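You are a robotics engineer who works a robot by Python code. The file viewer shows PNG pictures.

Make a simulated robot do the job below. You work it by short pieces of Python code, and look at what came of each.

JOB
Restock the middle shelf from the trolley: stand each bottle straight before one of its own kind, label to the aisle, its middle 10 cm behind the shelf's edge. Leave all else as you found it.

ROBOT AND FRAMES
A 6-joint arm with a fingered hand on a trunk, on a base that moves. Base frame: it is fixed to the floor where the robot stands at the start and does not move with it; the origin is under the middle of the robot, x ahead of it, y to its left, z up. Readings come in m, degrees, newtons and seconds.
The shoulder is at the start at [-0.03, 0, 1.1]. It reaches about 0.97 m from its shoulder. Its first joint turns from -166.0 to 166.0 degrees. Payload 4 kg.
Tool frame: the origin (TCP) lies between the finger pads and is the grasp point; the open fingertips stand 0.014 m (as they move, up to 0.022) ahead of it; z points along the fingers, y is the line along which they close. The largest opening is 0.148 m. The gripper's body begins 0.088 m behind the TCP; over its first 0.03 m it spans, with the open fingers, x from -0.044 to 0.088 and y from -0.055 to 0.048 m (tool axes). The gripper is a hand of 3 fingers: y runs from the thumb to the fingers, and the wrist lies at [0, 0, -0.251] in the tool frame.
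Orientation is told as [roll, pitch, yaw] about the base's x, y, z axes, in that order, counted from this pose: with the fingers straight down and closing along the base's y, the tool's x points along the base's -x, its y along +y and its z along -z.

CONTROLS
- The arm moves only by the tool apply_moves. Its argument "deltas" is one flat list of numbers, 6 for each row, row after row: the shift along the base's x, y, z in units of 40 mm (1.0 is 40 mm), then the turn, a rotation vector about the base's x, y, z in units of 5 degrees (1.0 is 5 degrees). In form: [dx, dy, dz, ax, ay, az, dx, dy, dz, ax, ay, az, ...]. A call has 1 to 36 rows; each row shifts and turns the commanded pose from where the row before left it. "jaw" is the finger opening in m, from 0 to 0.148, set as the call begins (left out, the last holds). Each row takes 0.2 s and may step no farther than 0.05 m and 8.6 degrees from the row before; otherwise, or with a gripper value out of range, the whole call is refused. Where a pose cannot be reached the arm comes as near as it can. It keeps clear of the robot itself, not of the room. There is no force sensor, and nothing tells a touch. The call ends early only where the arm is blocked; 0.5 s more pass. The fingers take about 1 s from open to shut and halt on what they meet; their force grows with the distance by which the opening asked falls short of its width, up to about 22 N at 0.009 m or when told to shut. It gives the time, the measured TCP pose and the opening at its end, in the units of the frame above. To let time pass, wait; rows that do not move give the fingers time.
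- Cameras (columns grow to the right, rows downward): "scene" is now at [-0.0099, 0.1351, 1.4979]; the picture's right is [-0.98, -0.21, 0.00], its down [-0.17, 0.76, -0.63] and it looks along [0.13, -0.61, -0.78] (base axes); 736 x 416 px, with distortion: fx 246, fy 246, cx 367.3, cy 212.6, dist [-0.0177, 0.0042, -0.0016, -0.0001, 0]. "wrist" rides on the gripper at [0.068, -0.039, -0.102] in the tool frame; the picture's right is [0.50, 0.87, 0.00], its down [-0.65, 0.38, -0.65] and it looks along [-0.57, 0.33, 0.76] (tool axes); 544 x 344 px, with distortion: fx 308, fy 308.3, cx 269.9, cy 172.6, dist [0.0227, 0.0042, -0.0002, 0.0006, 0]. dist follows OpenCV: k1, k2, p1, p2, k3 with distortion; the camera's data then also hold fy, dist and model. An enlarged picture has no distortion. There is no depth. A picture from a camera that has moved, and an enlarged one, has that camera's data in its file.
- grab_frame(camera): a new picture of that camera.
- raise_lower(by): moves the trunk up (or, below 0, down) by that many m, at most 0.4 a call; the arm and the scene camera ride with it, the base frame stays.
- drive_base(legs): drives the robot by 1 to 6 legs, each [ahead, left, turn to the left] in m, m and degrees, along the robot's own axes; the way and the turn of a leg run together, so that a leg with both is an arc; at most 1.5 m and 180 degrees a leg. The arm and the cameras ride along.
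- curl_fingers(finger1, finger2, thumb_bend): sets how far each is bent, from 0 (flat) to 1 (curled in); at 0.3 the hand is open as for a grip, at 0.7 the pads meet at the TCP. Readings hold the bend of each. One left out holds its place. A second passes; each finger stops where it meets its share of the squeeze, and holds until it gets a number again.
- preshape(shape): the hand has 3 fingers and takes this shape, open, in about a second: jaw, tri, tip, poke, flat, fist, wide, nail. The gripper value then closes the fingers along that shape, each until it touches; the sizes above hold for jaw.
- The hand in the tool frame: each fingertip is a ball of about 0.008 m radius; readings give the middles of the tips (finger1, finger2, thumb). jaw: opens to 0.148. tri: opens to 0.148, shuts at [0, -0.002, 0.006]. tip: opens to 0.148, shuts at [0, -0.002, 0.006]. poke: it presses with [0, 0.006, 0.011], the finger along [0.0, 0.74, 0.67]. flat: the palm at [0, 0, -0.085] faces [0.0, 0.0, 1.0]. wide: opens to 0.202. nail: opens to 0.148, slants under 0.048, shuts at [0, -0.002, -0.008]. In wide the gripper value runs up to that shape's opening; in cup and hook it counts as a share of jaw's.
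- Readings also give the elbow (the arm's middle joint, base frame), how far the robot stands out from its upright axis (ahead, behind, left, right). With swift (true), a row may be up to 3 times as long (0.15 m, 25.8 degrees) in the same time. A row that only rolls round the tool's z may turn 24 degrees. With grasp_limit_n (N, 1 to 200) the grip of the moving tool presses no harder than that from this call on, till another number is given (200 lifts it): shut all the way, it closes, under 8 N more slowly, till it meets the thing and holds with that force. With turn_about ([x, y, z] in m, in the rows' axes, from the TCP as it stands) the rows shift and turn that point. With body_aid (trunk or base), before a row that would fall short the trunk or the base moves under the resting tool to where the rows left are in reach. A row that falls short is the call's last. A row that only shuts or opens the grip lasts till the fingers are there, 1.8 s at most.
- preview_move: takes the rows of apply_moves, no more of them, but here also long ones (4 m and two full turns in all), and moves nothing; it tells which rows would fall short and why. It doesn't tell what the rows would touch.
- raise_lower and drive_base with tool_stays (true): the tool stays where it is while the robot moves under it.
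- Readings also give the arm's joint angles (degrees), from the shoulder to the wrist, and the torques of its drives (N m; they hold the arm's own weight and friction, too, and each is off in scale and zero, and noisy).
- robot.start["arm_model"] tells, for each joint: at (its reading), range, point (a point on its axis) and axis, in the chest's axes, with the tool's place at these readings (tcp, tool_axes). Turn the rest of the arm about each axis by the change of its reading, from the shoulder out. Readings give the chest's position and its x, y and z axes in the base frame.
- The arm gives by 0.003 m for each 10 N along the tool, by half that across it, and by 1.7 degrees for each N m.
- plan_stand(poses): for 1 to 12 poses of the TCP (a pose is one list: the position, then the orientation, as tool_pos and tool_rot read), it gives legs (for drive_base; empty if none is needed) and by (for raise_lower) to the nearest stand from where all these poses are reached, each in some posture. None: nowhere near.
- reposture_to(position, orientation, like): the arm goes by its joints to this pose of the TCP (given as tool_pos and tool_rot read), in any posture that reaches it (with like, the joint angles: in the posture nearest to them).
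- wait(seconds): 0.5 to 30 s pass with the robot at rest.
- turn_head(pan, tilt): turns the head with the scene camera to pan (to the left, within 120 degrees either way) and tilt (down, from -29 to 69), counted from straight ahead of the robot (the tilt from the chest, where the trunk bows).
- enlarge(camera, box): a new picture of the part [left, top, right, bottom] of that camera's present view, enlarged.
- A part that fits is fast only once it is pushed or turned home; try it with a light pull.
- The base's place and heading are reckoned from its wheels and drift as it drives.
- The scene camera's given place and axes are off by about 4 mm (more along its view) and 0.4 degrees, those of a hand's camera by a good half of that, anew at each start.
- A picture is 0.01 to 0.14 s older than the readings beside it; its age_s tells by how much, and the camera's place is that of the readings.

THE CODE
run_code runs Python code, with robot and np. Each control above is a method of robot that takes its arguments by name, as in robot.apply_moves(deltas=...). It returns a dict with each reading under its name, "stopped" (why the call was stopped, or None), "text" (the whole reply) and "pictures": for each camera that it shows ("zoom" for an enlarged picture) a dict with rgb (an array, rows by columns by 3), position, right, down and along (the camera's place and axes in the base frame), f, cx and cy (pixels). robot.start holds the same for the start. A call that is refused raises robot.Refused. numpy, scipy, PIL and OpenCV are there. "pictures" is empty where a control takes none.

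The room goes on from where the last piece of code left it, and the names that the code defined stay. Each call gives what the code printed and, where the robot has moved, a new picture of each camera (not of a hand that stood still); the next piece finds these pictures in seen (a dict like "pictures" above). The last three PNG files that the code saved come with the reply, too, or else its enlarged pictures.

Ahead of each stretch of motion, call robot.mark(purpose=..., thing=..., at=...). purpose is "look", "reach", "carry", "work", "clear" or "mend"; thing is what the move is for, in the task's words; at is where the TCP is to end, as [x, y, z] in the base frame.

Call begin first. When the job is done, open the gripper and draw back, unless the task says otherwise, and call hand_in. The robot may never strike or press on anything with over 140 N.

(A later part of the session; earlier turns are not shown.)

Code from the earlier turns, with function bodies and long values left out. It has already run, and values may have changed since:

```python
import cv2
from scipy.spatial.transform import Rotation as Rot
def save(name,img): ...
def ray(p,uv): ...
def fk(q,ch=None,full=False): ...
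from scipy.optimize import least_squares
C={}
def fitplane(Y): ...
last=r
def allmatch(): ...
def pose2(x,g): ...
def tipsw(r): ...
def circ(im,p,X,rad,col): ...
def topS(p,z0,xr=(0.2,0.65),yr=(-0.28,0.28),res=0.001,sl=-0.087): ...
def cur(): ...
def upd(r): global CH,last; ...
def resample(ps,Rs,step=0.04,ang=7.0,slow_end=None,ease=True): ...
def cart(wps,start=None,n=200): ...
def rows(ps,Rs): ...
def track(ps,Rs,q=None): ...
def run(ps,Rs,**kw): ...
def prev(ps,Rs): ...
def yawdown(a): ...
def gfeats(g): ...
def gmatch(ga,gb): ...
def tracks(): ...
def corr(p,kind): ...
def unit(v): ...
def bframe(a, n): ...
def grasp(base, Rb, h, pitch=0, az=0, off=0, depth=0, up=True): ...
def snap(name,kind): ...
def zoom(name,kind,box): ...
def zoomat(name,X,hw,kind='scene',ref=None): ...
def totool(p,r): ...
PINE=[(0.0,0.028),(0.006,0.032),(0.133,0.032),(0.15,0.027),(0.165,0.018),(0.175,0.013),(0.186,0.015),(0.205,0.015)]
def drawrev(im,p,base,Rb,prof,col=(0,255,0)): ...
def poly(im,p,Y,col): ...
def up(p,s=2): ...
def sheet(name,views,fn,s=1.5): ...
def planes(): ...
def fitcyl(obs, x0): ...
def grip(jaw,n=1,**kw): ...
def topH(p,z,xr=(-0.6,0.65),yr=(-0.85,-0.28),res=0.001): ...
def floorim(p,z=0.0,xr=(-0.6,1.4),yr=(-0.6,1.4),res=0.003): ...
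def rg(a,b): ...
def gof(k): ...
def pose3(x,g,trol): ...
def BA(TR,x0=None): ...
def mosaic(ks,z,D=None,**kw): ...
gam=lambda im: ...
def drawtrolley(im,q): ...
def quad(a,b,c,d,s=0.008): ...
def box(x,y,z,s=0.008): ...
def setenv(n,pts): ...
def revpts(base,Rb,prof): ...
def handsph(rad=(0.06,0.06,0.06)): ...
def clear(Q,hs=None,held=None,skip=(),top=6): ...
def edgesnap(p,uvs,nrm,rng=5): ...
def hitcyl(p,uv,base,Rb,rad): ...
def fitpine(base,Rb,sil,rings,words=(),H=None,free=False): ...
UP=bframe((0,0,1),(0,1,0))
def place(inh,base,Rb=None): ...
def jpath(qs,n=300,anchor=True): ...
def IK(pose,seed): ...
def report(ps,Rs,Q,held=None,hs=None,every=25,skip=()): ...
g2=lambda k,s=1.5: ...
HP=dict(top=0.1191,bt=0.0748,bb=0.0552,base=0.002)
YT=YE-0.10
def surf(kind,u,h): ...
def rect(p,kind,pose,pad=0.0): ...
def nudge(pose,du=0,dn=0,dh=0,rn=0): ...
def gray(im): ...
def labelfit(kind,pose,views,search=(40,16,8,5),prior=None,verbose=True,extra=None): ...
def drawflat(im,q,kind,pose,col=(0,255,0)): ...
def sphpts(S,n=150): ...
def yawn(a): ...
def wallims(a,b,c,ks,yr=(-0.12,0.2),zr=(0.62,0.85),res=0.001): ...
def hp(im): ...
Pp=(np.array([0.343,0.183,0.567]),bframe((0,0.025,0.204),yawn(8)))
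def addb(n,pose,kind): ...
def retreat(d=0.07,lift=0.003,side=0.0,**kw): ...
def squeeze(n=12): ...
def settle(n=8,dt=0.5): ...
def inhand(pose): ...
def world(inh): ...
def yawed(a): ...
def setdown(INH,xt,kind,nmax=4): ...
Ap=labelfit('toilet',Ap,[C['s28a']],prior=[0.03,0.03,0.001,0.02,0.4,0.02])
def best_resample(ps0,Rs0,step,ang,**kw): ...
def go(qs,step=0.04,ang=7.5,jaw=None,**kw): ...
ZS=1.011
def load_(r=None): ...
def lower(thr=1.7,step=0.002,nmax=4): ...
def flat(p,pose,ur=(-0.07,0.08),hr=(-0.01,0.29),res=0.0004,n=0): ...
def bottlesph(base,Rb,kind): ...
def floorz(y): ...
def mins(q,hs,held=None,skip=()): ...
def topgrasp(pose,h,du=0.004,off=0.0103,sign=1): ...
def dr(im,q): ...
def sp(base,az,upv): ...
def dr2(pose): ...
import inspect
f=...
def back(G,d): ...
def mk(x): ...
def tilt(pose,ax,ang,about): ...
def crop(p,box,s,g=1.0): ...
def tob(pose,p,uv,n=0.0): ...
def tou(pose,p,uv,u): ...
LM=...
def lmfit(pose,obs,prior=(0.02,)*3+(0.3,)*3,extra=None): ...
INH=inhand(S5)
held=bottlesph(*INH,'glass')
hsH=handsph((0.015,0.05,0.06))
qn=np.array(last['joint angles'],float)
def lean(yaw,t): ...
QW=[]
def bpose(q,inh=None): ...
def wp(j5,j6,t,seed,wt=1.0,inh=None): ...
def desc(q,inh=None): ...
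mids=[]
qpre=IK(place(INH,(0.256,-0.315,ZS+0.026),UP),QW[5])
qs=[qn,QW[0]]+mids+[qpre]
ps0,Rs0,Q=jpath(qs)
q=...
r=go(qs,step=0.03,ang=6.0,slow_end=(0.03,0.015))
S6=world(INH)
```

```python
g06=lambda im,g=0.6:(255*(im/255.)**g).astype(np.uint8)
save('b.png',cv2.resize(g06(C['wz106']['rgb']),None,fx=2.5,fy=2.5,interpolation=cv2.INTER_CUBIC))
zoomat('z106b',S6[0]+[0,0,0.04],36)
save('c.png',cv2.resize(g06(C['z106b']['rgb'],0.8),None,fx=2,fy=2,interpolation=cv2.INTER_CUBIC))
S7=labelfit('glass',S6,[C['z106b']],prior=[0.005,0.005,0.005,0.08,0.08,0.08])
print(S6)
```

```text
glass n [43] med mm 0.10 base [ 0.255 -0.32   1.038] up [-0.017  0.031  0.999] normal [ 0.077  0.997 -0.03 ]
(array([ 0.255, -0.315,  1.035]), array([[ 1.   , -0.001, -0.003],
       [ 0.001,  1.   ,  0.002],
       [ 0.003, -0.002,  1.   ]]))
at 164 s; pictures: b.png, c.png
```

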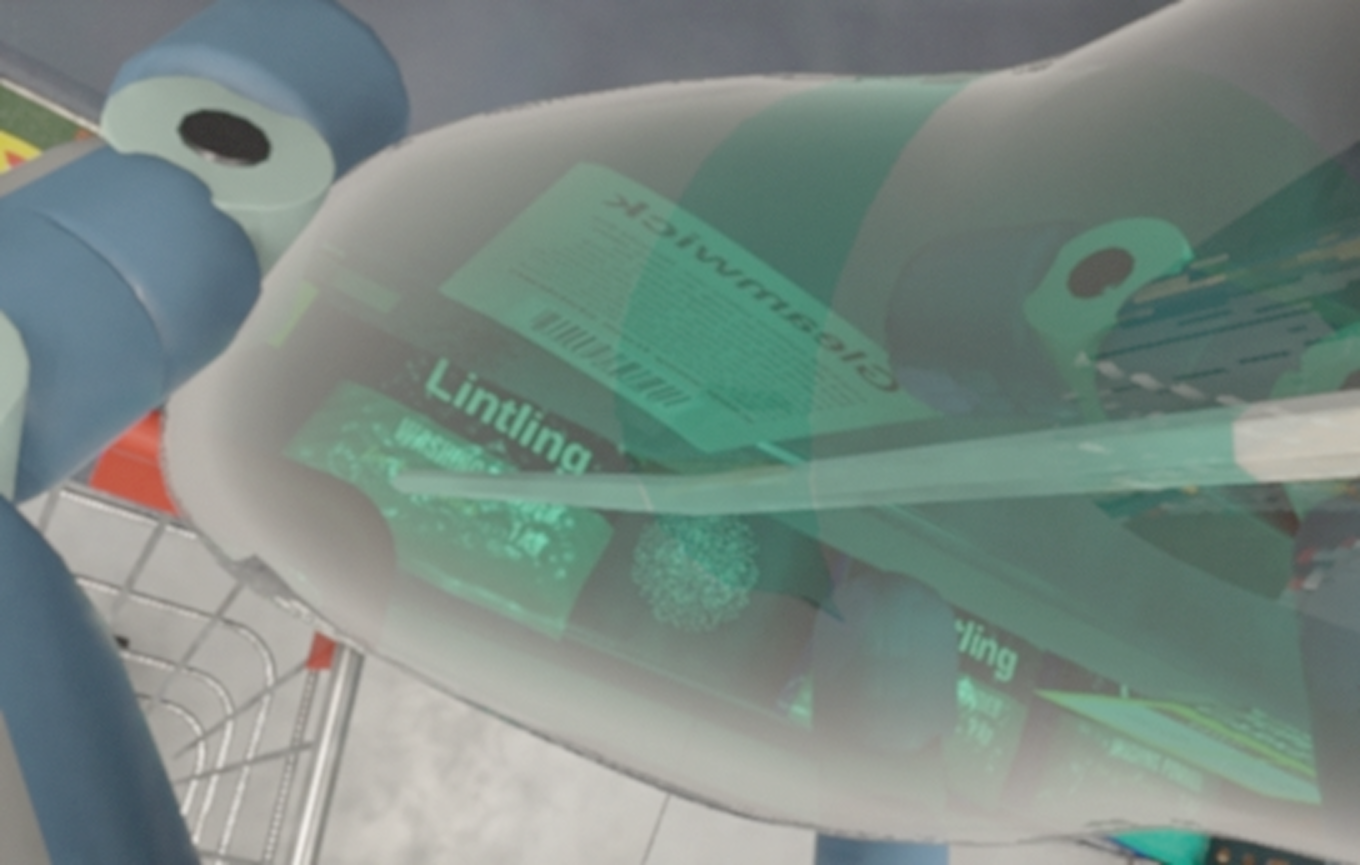

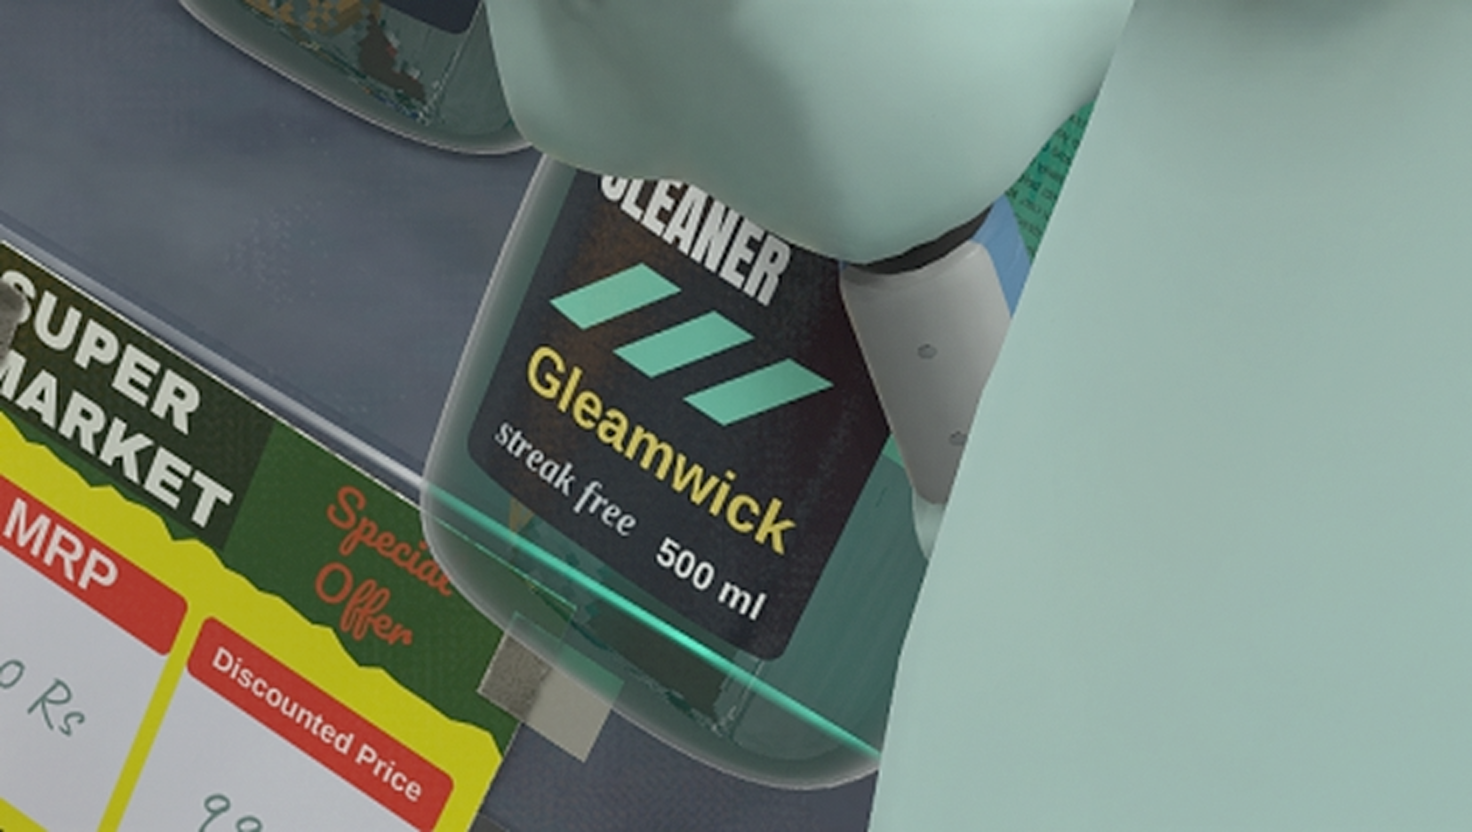

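```python
wz=C['wz106']
wob=[('bTL',(230.7,61.5)),('bBL',(174.7,115.5)),('bBR',(284.3,180.7)),('bTR',(378.7,165.5)),('fTL',(101.9,221.9)),('fBL',(88.3,225.9)),('bend',(279.5,197.5))]
Xw=np.array([LM[n] for n,_ in wob]);Ow=np.array([ray(wz,uv)[0] for _,uv in wob]);Dw=np.array([ray(wz,uv)[1] for _,uv in wob])
ex=lambda b,R:(np.cross(b+Xw@R.T-Ow,Dw)*1e3/1.2).ravel()
S7=labelfit('glass',S7,[C['z106b']],prior=[0.01,0.01,0.01,0.15,0.15,0.15],extra=ex)
print((np.linalg.norm(np.cross(S7[0]+Xw@S7[1].T-Ow,Dw),axis=1)*1e3).round(1))
sheet('a.png',[C['w106'],C['z106']],dr2(S7))
INH2=inhand(S7);print(INH2,np.degrees(Rot.from_matrix(INH2[1]@INH[1].T).as_rotvec()))
held=bottlesph(*INH2,'glass')
wps=[place(INH2,b) for b in [(0.252,-0.345,ZS+0.018),(0.253,-0.385,ZS+0.014),(0.268,-0.432,ZS+0.011),(0.275,YT,ZS+0.005)]]
ps0,Rs0=cart(wps);Qt,E=track(ps0[::5],Rs0[::5]);print(Qt[-1].round(0),E.max());clear(Qt,hsH,held,top=8)
```

```text
glass n [43] med mm 0.32 base [ 0.254 -0.316  1.04 ] up [-0.021  0.03   0.999] normal [ 0.031  0.999 -0.029]
[1.7 1.7 0.6 2.8 1.6 2.6 0.9]
(array([-0.082, -0.028,  0.029]), array([[ 0.167, -0.573,  0.802],
       [-0.986, -0.079,  0.149],
       [-0.022, -0.816, -0.578]])) [-1.092  1.352  1.937]
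[ 52.  34.   0.  77. 124. -32. -18.] 2.1802596049390407e-06
clear: bottle-board 2@39, bottle-upper 6@12, fore-upper 41@39, fing-glass1 42@39, fing-board 46@39, bottle-glass1 50@39, hand-glass1 57@39, hand-upper 57@39
at 164 s; pictures: a.png
```

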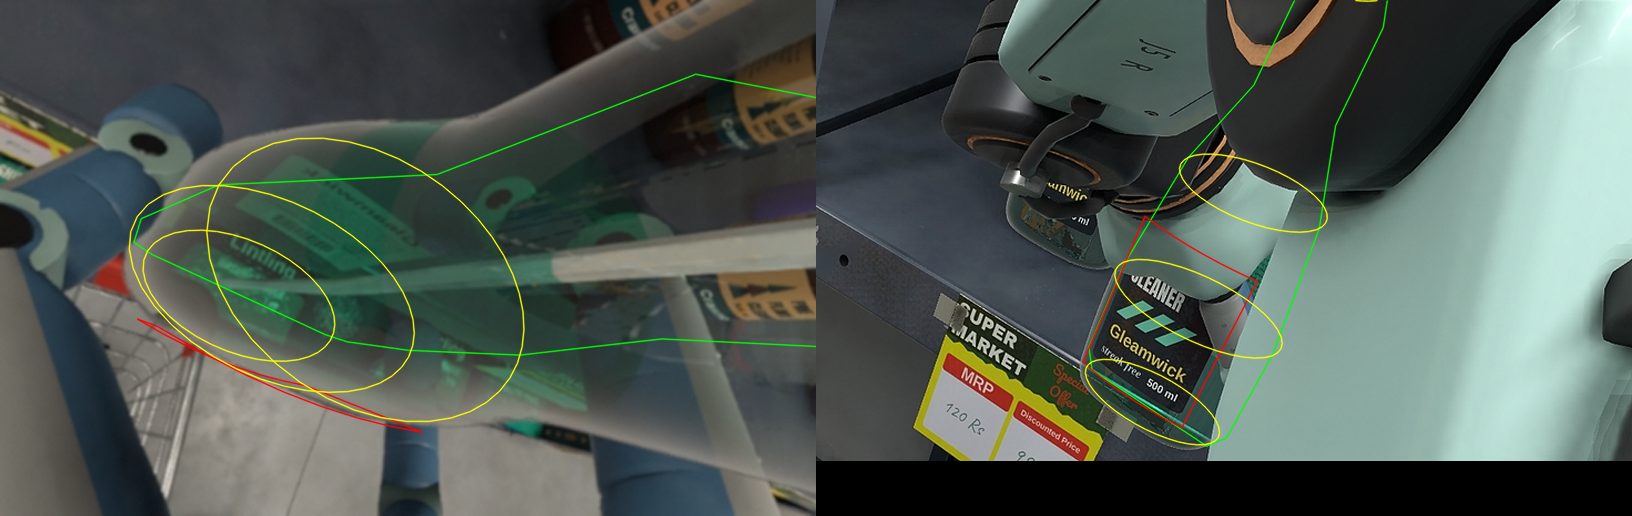

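```python
INH2=(INH2[0]-INH2[1][:,2]*0.002,INH2[1]);held=bottlesph(*INH2,'glass')
wps=[place(INH2,b) for b in [(0.245,-0.345,ZS+0.020),(0.247,-0.385,ZS+0.016),(0.268,-0.432,ZS+0.012),(0.275,YT,ZS+0.005)]]
ps0,Rs0=cart(wps);Qt,E=track(ps0[::5],Rs0[::5]);clear(Qt,hsH,held,top=8)
ps,Rs=resample(ps0,Rs0,step=0.02,ang=4,slow_end=(0.01,0.01));t=prev(ps,Rs);print(len(ps),t)
if t.startswith('every'):
    robot.mark(purpose="carry",thing="glass cleaner spray bottle",at=[float(v) for v in wps[-1][0]-[0,0,0.005]])
    r=run(ps,Rs);print(r['clock'],r['joint angles'],r['joint torques'],load_(),r['bend'])
    snap('w107','wrist');S8=world(INH2);zoomat('z107',S8[0]+[0,0,0.08],70);print(S8)
    sheet('a.png',[C['w107'],C['z107']],dr2(S8))
```

```text
clear: bottle-board 2@39, bottle-upper 9@12, fore-upper 40@39, fing-glass1 42@39, fing-board 48@39, bottle-glass1 50@39, hand-upper 55@39, hand-glass1 56@39
11 every row is in reach
fingertips at the last pose, as now bent (base frame): [[0.256, -0.488, 1.112], [0.228, -0.464, 1.073], [0.321, -0.48, 1.094]]
err [-0.045  0.043  0.66 ] [ 0.046  0.046 -0.179]
166.8 [52.6, 34.3, 0.0, 75.4, 125.0, -32.7, -19.1] [3.85, -25.33, -1.3, -9.12, -1.04, 0.35, 0.11] (2.4228406920745202, array([-0.435,  0.122])) [0.7, 0.48, 0.45]
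(array([ 0.275, -0.456,  1.017]), array([[ 1.   ,  0.003,  0.001],
       [-0.003,  1.   , -0.001],
       [-0.001,  0.001,  1.   ]]))
at 167 s; pictures: scene, wrist, a.png
```

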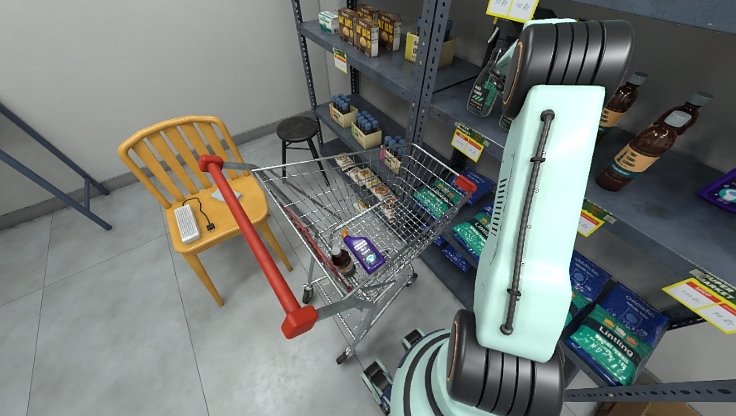

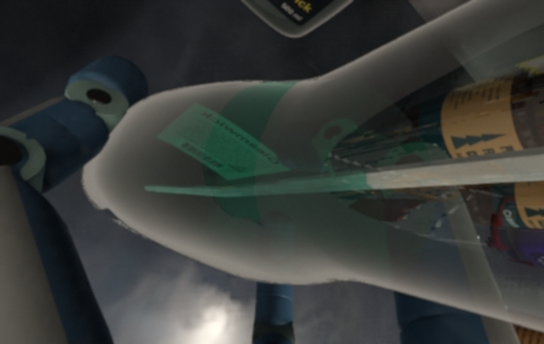

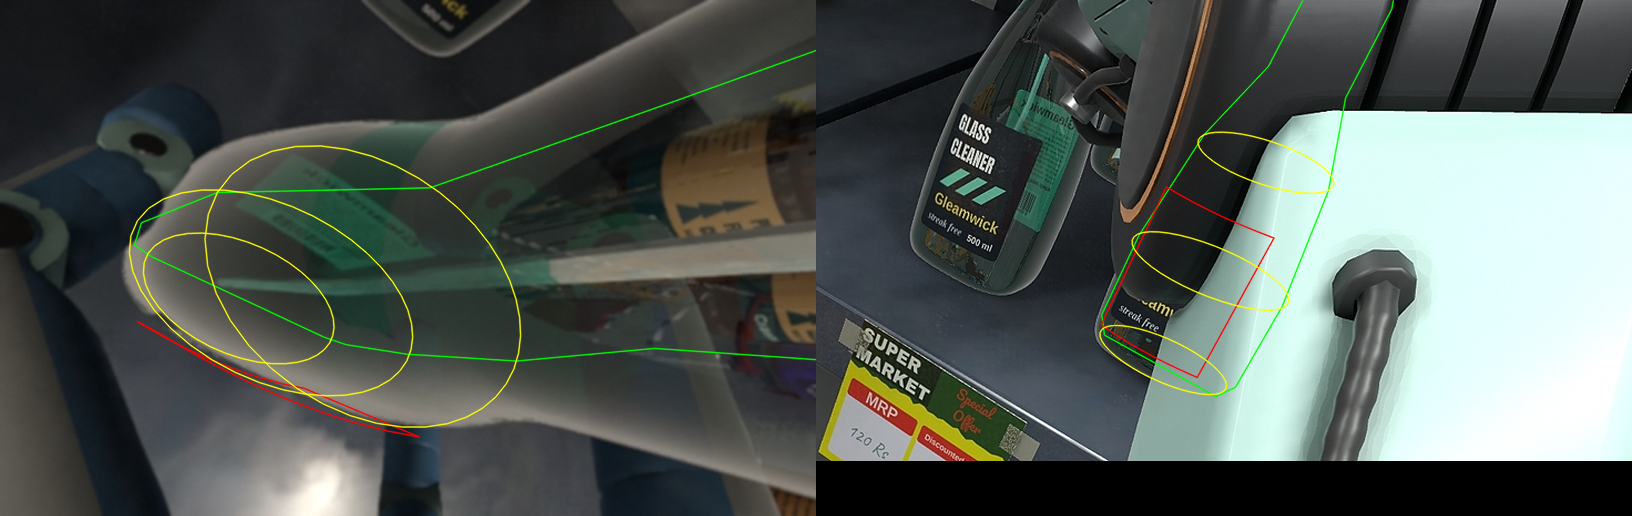

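```python
r=upd(robot.apply_moves(deltas=[-0.001/0.04,0,-0.004/0.04,0,0,0]));print(r['tool_pos'],load_())
r=lower(thr=1.6,step=0.002,nmax=4)
S8=world(INH2);print(S8,r['bend'],r['fingertips'])
snap('w108','wrist')
```

```text
[0.2612, -0.4803, 1.1005] (2.2674012603999003, array([-0.432,  0.107]))
168.0 [0.261, -0.4798, 1.1003] [2.95, -23.62, -1.15, -7.88, -0.64, 0.22, 0.0] 1.5205696211871578
(array([ 0.274, -0.455,  1.012]), array([[ 1.   , -0.002, -0.004],
       [ 0.002,  1.   , -0.   ],
       [ 0.004,  0.   ,  1.   ]])) [0.7, 0.48, 0.45] [[0.0093, 0.0071, 0.0017], [-0.041, 0.027, 0.0056], [0.0003, -0.06, 0.0048]]
at 168 s; pictures: scene, wrist
```

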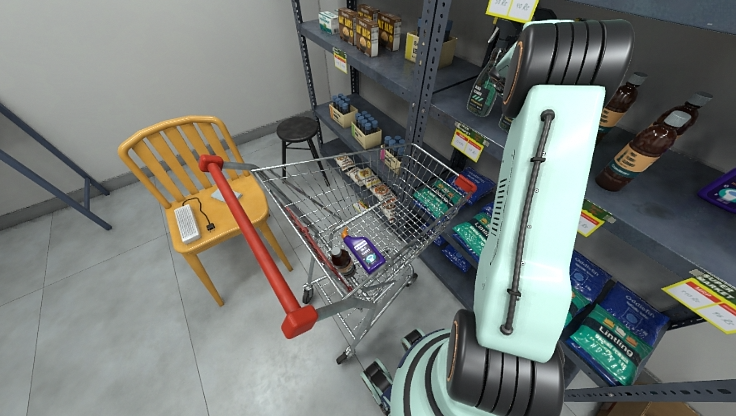

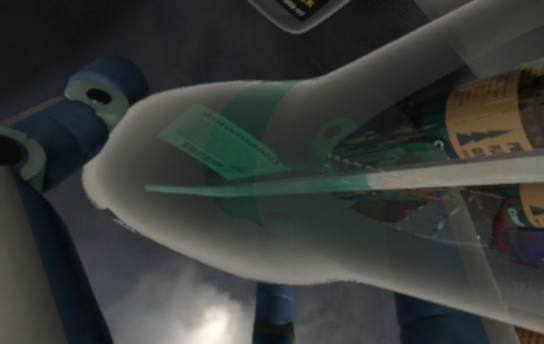

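```python
r=upd(robot.apply_moves(deltas=[0,0,-0.001/0.04,0,0,0]));print(load_())
S8=world(INH2)
addb('glass2',(np.array([S8[0][0],S8[0][1],ZS]),UP),'glass')
p0,R0c=cur()
ps0,Rs0=cart([(p0-R0c[:,2]*0.045+R0c[:,1]*0.003,R0c),(p0-R0c[:,2]*0.09+R0c[:,1]*0.003,R0c)]);Qt,E=track(ps0[::10],Rs0[::10]);clear(Qt,handsph((0.079,)*3),top=8)
robot.mark(purpose="clear",thing="glass cleaner spray bottle",at=[float(v) for v in ps0[-1]])
r=grip(0.143);print(r['clock'],r['fingertips'],r['bend']);r=settle(4);print(load_())
snap('w109','wrist');sheet('a.png',[C['w109']],dr2(S8))
```

```text
(1.1083675488454627, array([-0.429,  0.108]))
clear: hand-glass2 -2@0, fing-glass2 0@0, hand-upper 19@19, fing-glass1 25@4, fing-board 25@0, fore-upper 38@0, hand-glass1 56@2, fing-upper 65@19
169.9 [[0.0691, 0.0402, 0.0054], [-0.0694, 0.0393, 0.0062], [0.0001, -0.0804, 0.0063]] [0.31, 0.31, 0.31]
170.4 [[0.0691, 0.0402, 0.0054], [-0.0694, 0.0393, 0.0062], [0.0001, -0.0804, 0.0063]] [0.31, 0.31, 0.31] 0.1433
170.9 [[0.0691, 0.0402, 0.0054], [-0.0694, 0.0393, 0.0062], [0.0001, -0.0804, 0.0063]] [0.31, 0.31, 0.31] 0.1433
(1.0567308481238191, array([-0.427,  0.107]))
at 171 s; pictures: scene, wrist, a.png
```

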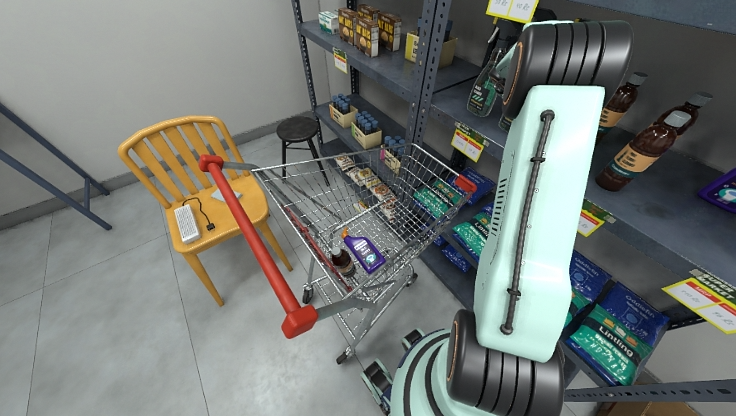

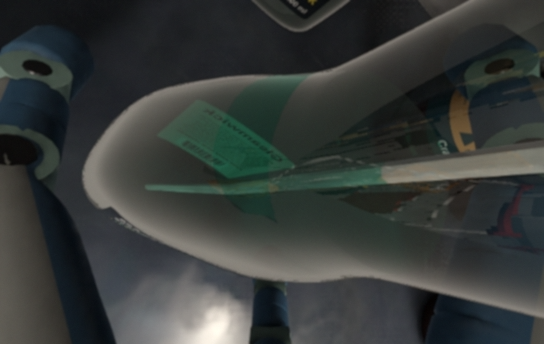

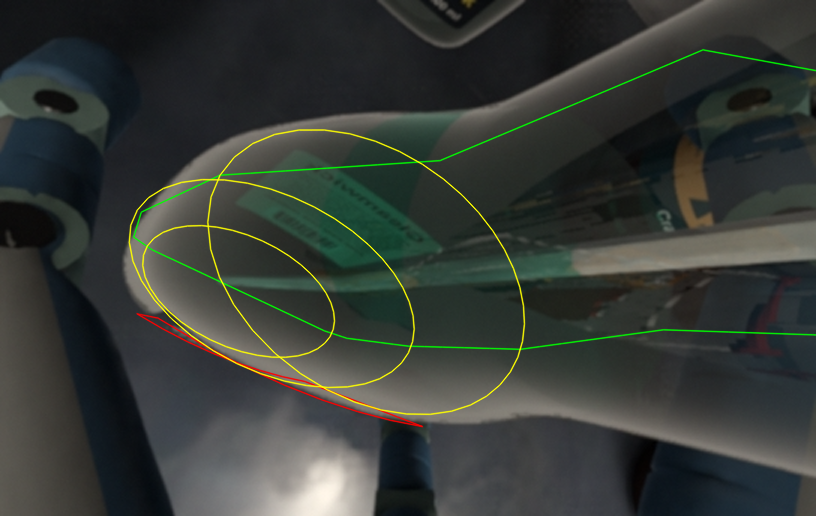

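```python
zoomat('zA',Ap[0]+Ap[1][:,2]*0.11+[0,0.03,0.02],50)
print(Ap)
A2=labelfit('toilet',Ap,[C['zA']],prior=[0.02,0.02,0.002,0.03,0.2,0.03])
def drA(im,q):
    drawflat(im,q,'toilet',A2)
sheet('a.png',[C['zA']],drA,s=2.7)
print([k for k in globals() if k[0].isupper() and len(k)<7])
```

```text
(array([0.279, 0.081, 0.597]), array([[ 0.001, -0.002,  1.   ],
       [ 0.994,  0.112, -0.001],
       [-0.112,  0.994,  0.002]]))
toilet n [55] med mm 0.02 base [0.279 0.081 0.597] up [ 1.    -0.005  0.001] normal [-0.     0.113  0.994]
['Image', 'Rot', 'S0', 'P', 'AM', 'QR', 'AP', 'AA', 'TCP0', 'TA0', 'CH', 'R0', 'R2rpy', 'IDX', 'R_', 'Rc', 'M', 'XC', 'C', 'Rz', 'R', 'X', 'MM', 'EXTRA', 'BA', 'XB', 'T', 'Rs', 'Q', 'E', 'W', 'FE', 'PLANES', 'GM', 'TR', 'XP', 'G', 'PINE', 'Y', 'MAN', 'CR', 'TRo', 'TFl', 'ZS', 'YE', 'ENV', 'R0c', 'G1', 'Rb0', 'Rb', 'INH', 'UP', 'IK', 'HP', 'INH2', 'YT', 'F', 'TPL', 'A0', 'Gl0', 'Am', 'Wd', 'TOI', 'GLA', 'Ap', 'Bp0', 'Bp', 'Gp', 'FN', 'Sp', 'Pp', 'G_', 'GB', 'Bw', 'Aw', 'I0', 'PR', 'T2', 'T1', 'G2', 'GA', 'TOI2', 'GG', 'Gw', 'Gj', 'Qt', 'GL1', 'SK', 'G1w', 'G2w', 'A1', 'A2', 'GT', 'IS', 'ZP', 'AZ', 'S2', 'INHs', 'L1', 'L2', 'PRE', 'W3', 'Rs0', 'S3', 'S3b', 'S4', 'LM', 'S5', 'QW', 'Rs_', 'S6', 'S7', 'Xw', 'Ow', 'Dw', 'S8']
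at 171 s; pictures: a.png
```

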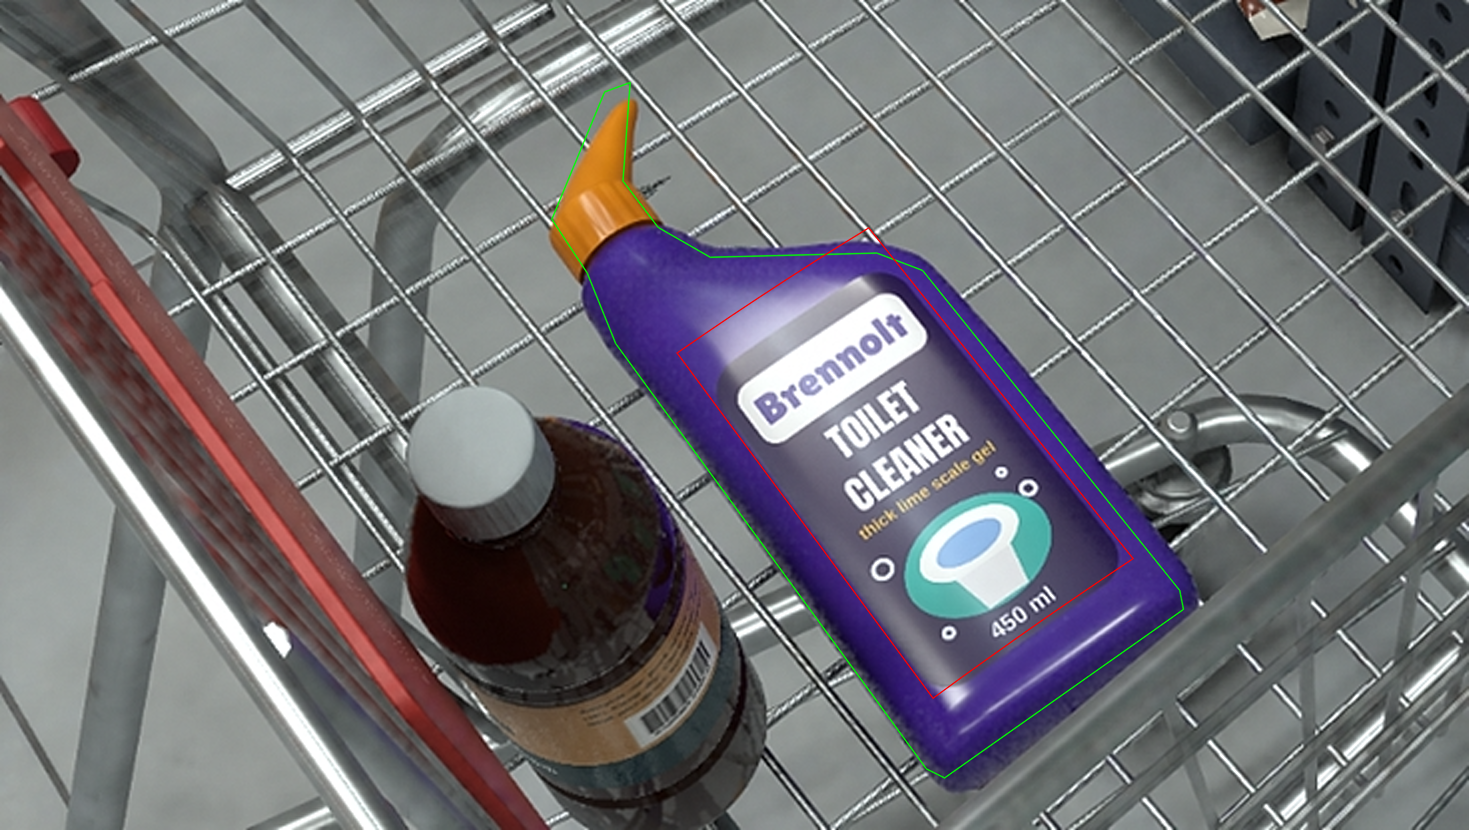

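```python
Ap=A2;addb('A',Ap,'toilet')
qn=np.array(last['joint angles'],float);p0,R0c=cur()
R1=(p0-R0c[:,2]*0.03+R0c[:,1]*0.003,R0c);R2=(p0+[-0.002,0.085,0.032],R0c)
ps0,Rs0=cart([R1,R2]);Qt,E=track(ps0[::10],Rs0[::10]);clear(Qt,handsph((0.079,)*3),top=8);q_r=Qt[-1]
GA=grasp(*Ap,0.076,4,0,0.0215,0.004);qga=IK(GA,[12,65,0,90,-10,20,90]);print(qga.round(0))
qa1=IK(back(GA,0.075),qga);qa2=IK(back(GA,0.17),qa1);print(qa1.round(0),qa2.round(0))
for q in (qga,qa1,qa2): print(f(mins(q,handsph((0.076,)*3))))
def wq(w,t,seed=(20,45,90)):
    s=least_squares(lambda x:(fk(np.r_[x[0],x[1],0,x[2],w])[0]-t)*100,seed);return np.r_[s.x[0],s.x[1],0,s.x[2],w]
m1=wq([105,-27,0.],np.array([0.30,-0.27,1.11]));m2=wq([62,-6,33.],np.array([0.37,-0.11,1.0]));m3=wq([18,18,68.],np.array([0.375,0.02,0.88]))
qs=[q_r,m1,m2,m3,qa2,qa1]
ps0,Rs0,Q=jpath(qs,anchor=False);report(ps0,Rs0,Q,hs=handsph((0.076,)*3),every=20)
```

```text
clear: fing-glass2 -0@0, hand-glass2 0@0, fing-board 23@0, fing-glass1 24@0, hand-upper 40@19, fore-upper 41@0, hand-glass1 58@0, fing-stock 73@0
[ 11.  65.   0.  91. -17.  19.  97.]
[ 10.  55.   0.  98. -15.  22.  95.] [  9.  43.   0. 102. -11.  30.  92.]
fing-A 2, fing-floor 5, fing-pineS 11, fing-near 42
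fing-pineS 13, fing-A 43, fing-near 61, hand-pineS 66
fing-pineS 29, fing-near 86, fing-rear 93, hand-pineS 114
clear: fing-pineS 14@59, fing-glass2 16@0, hand-upper 40@0, fing-glass1 54@0, fing-board 57@0, fing-A 60@59
[ 48.  23.   0.  90. 120. -35. -10.] [ 0.259 -0.401  1.131] [-0.02  -0.813 -0.581]
[ 43.  17.   0.  99. 115. -32.  -7.] [ 0.276 -0.343  1.131] [ 0.061 -0.808 -0.586]
[ 40.  12.   0. 107. 109. -29.  -3.] [ 0.29  -0.293  1.124] [ 0.148 -0.794 -0.59 ]
[ 37.  11.   0. 112. 102. -26.   2.] [ 0.307 -0.258  1.099] [ 0.226 -0.761 -0.607]
[ 34.  11.   0. 116.  93. -21.   9.] [ 0.324 -0.225  1.07 ] [ 0.307 -0.711 -0.633]
[ 32.  11.   0. 119.  83. -16.  17.] [ 0.34  -0.188  1.042] [ 0.386 -0.636 -0.668]
[ 30.  12.   0. 122.  72. -11.  25.] [ 0.355 -0.148  1.018] [ 0.453 -0.538 -0.71 ]
[ 28.  12.   0. 123.  61.  -6.  33.] [ 0.371 -0.108  0.999] [ 0.501 -0.428 -0.752]
[ 26.  14.   0. 122.  51.   0.  42.] [ 0.384 -0.069  0.978] [ 0.51  -0.308 -0.803]
[ 25.  17.   0. 120.  39.   7.  51.] [ 0.388 -0.033  0.947] [ 0.464 -0.189 -0.865]
[ 22.  21.   0. 118.  28.  13.  60.] [ 0.384 -0.003  0.912] [ 0.369 -0.095 -0.924]
[ 20.  25.   0. 115.  17.  18.  68.] [0.374 0.021 0.878] [ 0.25  -0.044 -0.967]
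[ 16.  30.   0. 111.   6.  24.  78.] [0.37  0.051 0.844] [ 0.119 -0.033 -0.992]
[ 11.  36.   0. 106.  -5.  28.  87.] [0.37  0.075 0.806] [ 0.    -0.074 -0.997]
[  9.  44.   0. 101. -12.  30.  92.] [0.366 0.076 0.754] [-0.078 -0.117 -0.99 ]
[ 10.  55.   0.  98. -15.  22.  95.] [0.361 0.067 0.67 ] [-0.07  -0.113 -0.991]
at 171 s; pictures: none, as the robot has not moved
```

```python
R1=(p0-R0c[:,2]*0.025+R0c[:,1]*0.004,R0c);R2=(p0+[-0.004,0.085,0.034],R0c)
ps,Rs=resample(*cart([R1,R2]),step=0.02)
robot.mark(purpose="clear",thing="glass cleaner spray bottle",at=[float(v) for v in R2[0]])
r=run(ps,Rs);print(r['clock'],r['joint angles'])
snap('w110','wrist')
G2f=labelfit('glass',(np.array([0.274,-0.455,ZS]),UP),[C['w110']],prior=[0.02,0.02,0.003,0.01,0.01,0.2])
sheet('a.png',[C['w110']],dr2(G2f))
```

```text
err [ 0.7  0.5 -1.5] [-0.   0.   0.1]
172.6 [47.6, 22.0, 0.0, 90.9, 119.3, -34.8, -9.9]
glass n [50] med mm 0.12 base [ 0.274 -0.456  1.009] up [-0.009 -0.002  1.   ] normal [0.022 1.    0.002]
at 173 s; pictures: scene, wrist, a.png
```

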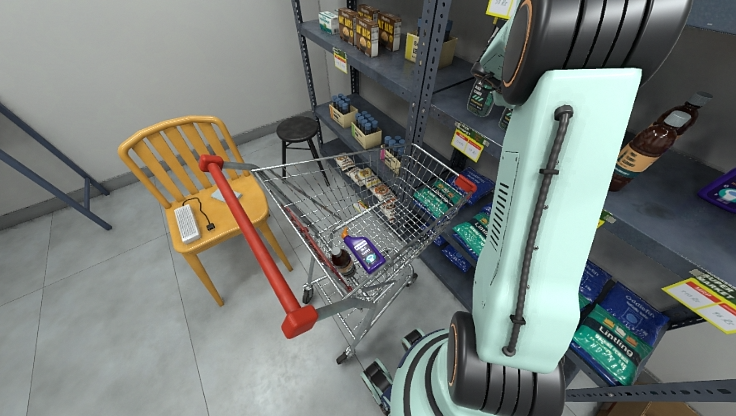

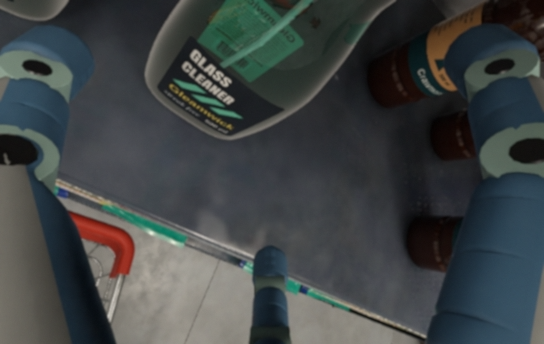

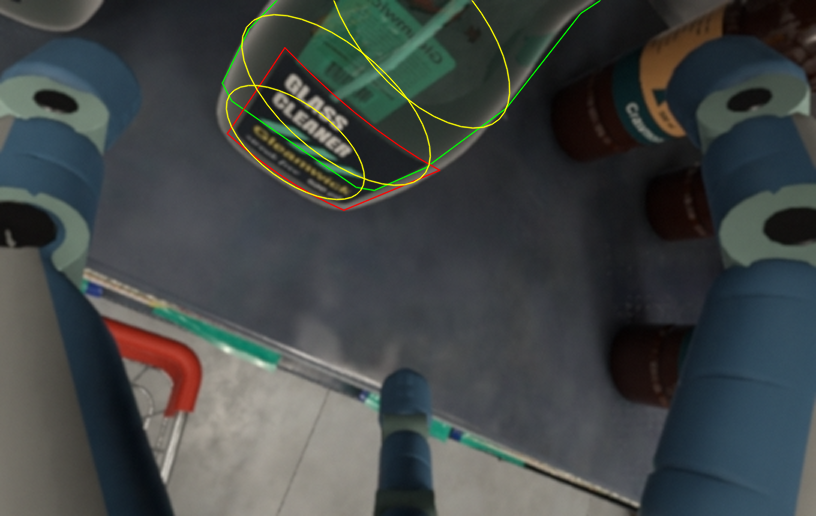

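```python
qn=np.array(last['joint angles'],float)
qa1=IK(back(GA,0.10),qga);qa2=IK(back(GA,0.18),qa1)
m2=wq([62,-4,33.],np.array([0.365,-0.11,1.0]));m3=wq([18,19,68.],np.array([0.372,0.015,0.885]))
qs=[qn,m1,m2,m3,qa2,qa1]
ps0,Rs0,Q=jpath(qs);clear(Q[::3],handsph((0.076,)*3))
ps,Rs=best_resample(ps0,Rs0,0.042,7.5,slow_end=(0.02,0.02));Qt,E=track(ps,Rs);print(Qt.round(0))
t=prev(ps,Rs);print(t)
if t.startswith('every') and abs(Qt[-1]-qa1).max()<5:
    robot.mark(purpose="reach",thing="toilet cleaner bottle",at=[float(v) for v in GA[0]])
    r=run(ps,Rs,jaw=0.136);print(r['clock'],r['joint angles'])
    snap('w111','wrist')
```

```text
clear: fing-pineS 15@98, fing-glass2 21@1, hand-upper 39@0, fing-board 58@1, fing-glass1 59@0, fing-near 71@99
[[ 47.  22.   0.  91. 119. -35. -10.]
 [ 46.  20.   0.  94. 118. -34.  -9.]
 [ 43.  16.   0.  99. 115. -32.  -7.]
 [ 41.  13.   0. 105. 111. -30.  -4.]
 [ 38.  11.   0. 110. 105. -27.  -0.]
 [ 36.  11.   0. 113.  99. -24.   4.]
 [ 34.  11.   0. 117.  92. -20.  10.]
 [ 33.  11.   0. 120.  84. -15.  16.]
 [ 32.  11.   0. 122.  75. -11.  23.]
 [ 30.  11.   0. 123.  66.  -6.  30.]
 [ 29.  12.   0. 123.  58.  -2.  36.]
 [ 27.  14.   0. 122.  48.   3.  44.]
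 [ 26.  16.   0. 120.  40.   8.  51.]
 [ 24.  19.   0. 118.  31.  13.  58.]
 [ 22.  22.   0. 116.  22.  17.  64.]
 [ 20.  26.   0. 114.  14.  21.  71.]
 [ 16.  29.   0. 111.   6.  25.  78.]
 [ 12.  33.   0. 107.  -2.  28.  85.]
 [  9.  39.   0. 104.  -9.  31.  90.]
 [  9.  44.   0. 101. -12.  30.  93.]
 [  9.  48.   0. 100. -13.  27.  93.]
 [  9.  50.   0.  99. -14.  25.  94.]
 [ 10.  52.   0.  99. -14.  24.  94.]]
every row is in reach
fingertips at the last pose, as now bent (base frame): [[0.43, 0.029, 0.69], [0.292, 0.03, 0.699], [0.361, 0.149, 0.68]]
err [-0.957  0.623  1.474] [-0.376  0.06   0.041]
177.4 [9.4, 51.2, 0.0, 99.7, -14.6, 23.9, 94.7]
at 177 s; pictures: scene, wrist
```

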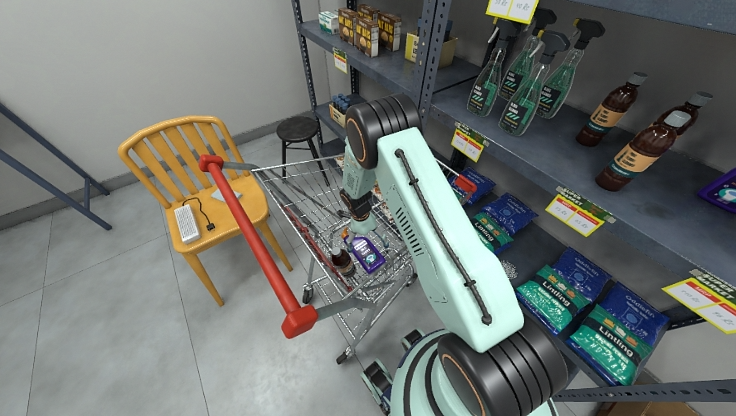

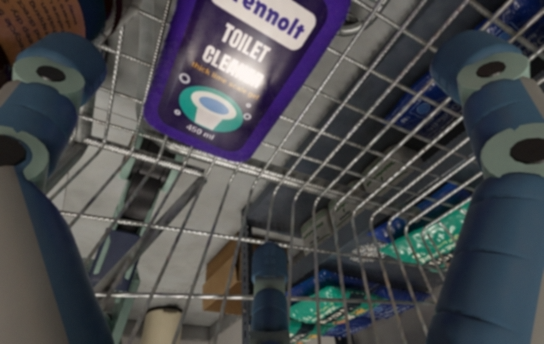

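```python
zoomat('zA2',Ap[0]+Ap[1][:,2]*0.09+[0,0.04,0.05],50)
A2=labelfit('toilet',Ap,[C['w111'],C['zA']],prior=[0.02,0.02,0.005,0.05,0.2,0.05])
A3=labelfit('toilet',Ap,[C['w111']],prior=[0.02,0.02,0.003,0.03,0.1,0.05])
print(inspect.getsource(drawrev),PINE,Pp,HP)
def drA(im,q):
    drawflat(im,q,'toilet',A2)
sheet('a.png',[C['w111'],C['zA2']],drA,s=1.5)
```

```text
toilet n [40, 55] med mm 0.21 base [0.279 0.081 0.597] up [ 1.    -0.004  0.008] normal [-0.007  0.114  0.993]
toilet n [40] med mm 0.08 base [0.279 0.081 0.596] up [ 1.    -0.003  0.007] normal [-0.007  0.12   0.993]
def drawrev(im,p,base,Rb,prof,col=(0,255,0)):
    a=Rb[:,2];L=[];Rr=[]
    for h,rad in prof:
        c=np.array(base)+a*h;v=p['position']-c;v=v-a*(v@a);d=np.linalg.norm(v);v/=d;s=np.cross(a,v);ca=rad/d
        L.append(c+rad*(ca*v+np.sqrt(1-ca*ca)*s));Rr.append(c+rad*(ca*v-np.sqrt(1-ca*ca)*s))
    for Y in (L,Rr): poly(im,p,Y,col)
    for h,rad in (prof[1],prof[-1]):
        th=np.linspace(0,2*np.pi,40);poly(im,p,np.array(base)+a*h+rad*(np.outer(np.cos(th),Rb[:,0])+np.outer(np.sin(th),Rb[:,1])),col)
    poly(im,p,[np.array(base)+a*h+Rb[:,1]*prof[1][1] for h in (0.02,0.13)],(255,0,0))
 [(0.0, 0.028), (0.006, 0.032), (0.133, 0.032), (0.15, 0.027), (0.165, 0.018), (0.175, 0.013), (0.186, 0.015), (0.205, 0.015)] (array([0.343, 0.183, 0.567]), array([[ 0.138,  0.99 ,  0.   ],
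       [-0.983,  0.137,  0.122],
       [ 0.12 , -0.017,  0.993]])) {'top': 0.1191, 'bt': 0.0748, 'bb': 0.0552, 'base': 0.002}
at 177 s; pictures: a.png
```

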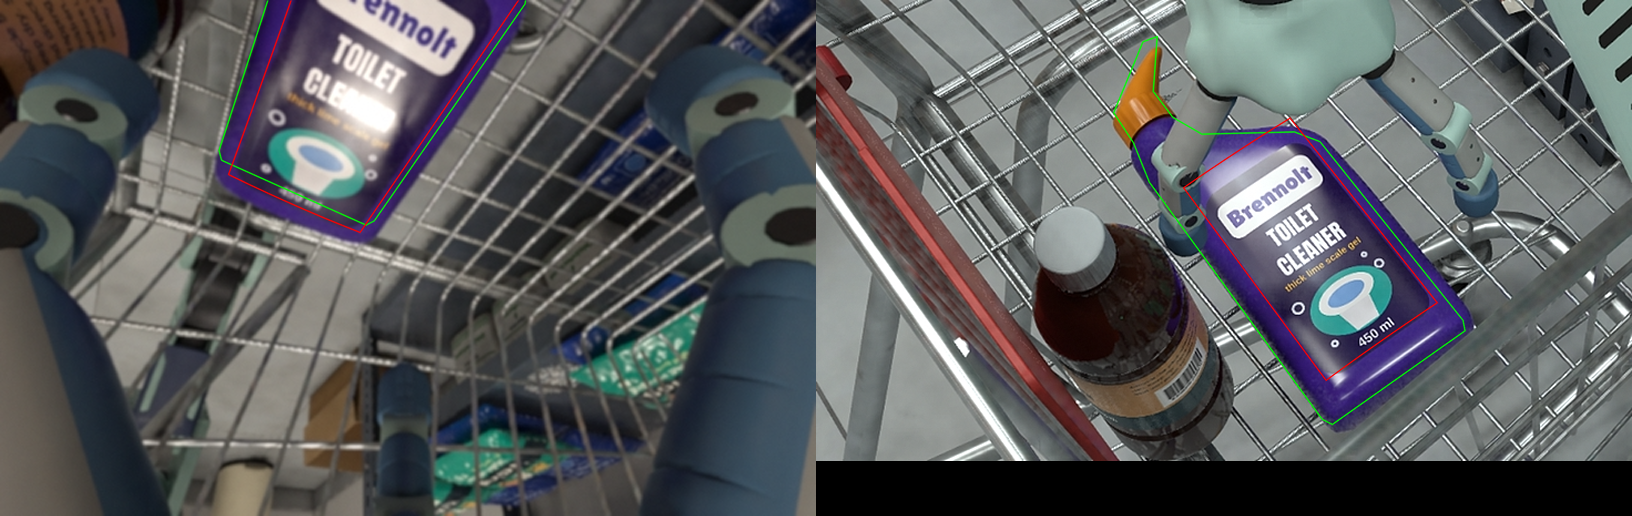

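```python
Ap=A2
GA=grasp(*Ap,0.076,4,1.5,0.0213,0.004)
ps0,Rs0=cart([back(GA,0.05),GA]);Qt,E=track(ps0[::10],Rs0[::10]);clear(Qt,handsph((0.076,)*3))
ps,Rs=resample(ps0,Rs0,step=0.025,slow_end=(0.02,0.012))
r=run(ps,Rs);print(r['clock'],r['joint angles'],r['joint torques'],r['fingertips'])
snap('w112','wrist');zoomat('zA3',Ap[0]+Ap[1][:,2]*0.09+[0,0.04,0.05],50)
sheet('a.png',[C['w112'],C['zA3']],drA,s=1.5)
```

```text
clear: fing-A 6@19, fing-floor 9@19, fing-pineS 11@19, fing-near 43@19, hand-pineS 50@19, hand-A 60@19
err [0.277 0.505 0.931] [ 0.24  -0.249 -0.058]
179.2 [11.4, 65.0, 0.0, 91.6, -12.4, 17.5, 91.1] [1.62, -22.13, -1.06, -1.84, -0.13, -0.12, 0.01] [[0.065, 0.0381, 0.0061], [-0.0663, 0.0383, 0.0061], [0.0002, -0.0755, 0.0064]]
at 179 s; pictures: scene, wrist, a.png
```

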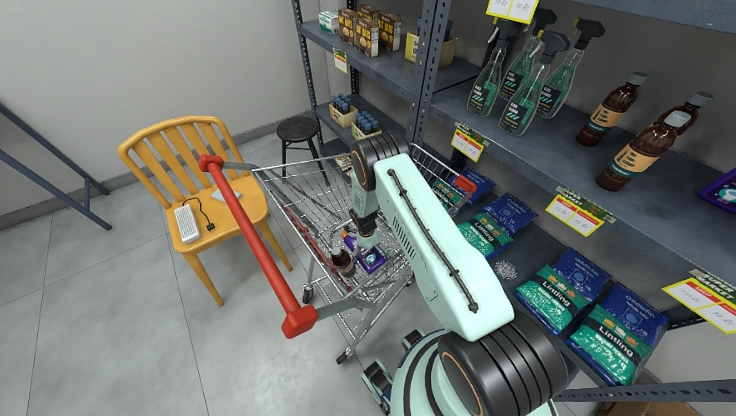

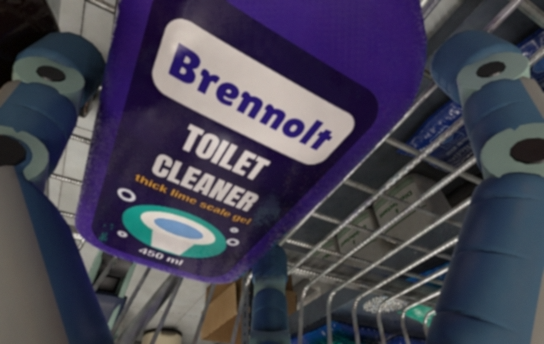

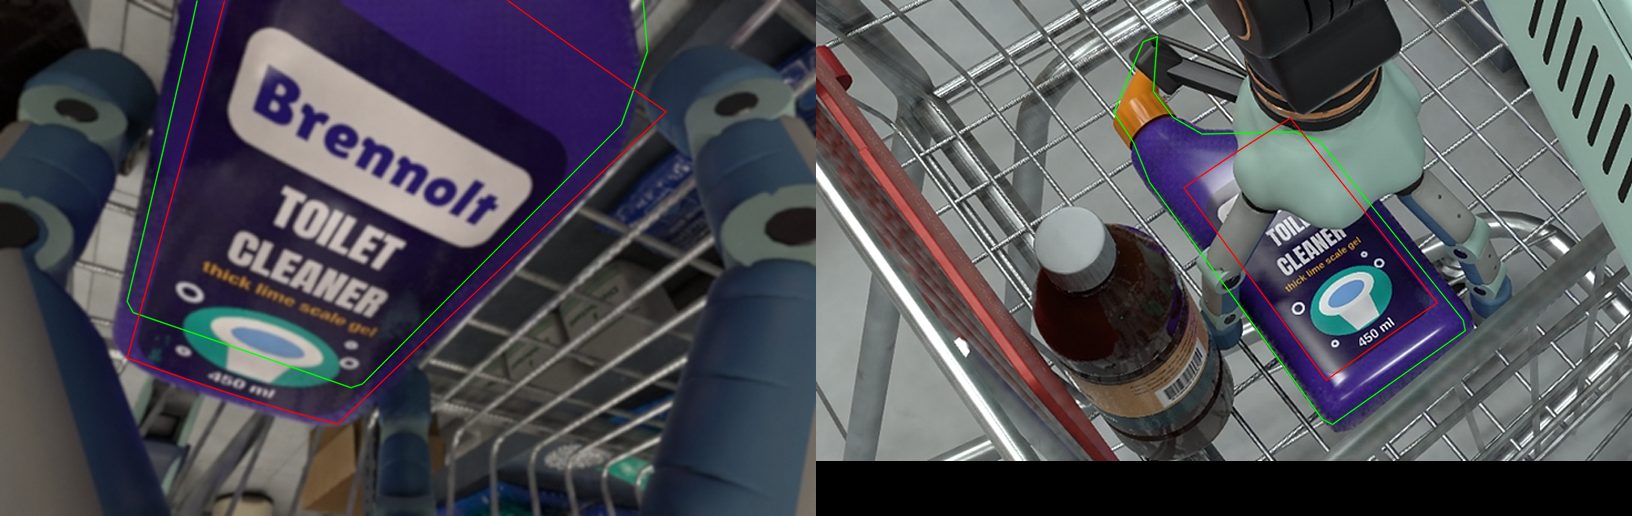

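```python
r=squeeze()
snap('w113','wrist');zoomat('zA4',Ap[0]+Ap[1][:,2]*0.09+[0,0.04,0.05],50)
Aw=labelfit('toilet',Ap,[C['w113']],prior=[0.02,0.02,0.01,0.1,0.1,0.1]);print(inhand(Aw))
save('a.png',np.hstack([crop(C[k],[170,160,420,416],2.2,0.7) for k in ('zA2','zA3','zA4')]))
```

```text
180.7 [[0.0519, 0.0297, 0.0058], [-0.051, 0.0312, 0.0044], [-0.0003, -0.0726, 0.0061]] [0.42, 0.42, 0.37] 0.112
181.2 [[0.0496, 0.0288, 0.0062], [-0.0495, 0.0282, 0.0058], [0.0001, -0.0746, 0.0051]] [0.44, 0.44, 0.37] 0.1069
181.7 [[0.0499, 0.0288, 0.0064], [-0.0485, 0.0301, 0.0063], [0.0001, -0.0746, 0.0051]] [0.43, 0.44, 0.37] 0.1073
toilet n [55] med mm 0.04 base [0.279 0.083 0.595] up [ 1.    -0.007  0.004] normal [-0.003  0.112  0.994]
(array([-0.077, -0.023,  0.004]), array([[ 0.006, -0.061,  0.998],
       [-1.   , -0.029,  0.004],
       [ 0.029, -0.998, -0.061]]))
at 182 s; pictures: scene, wrist, a.png
```

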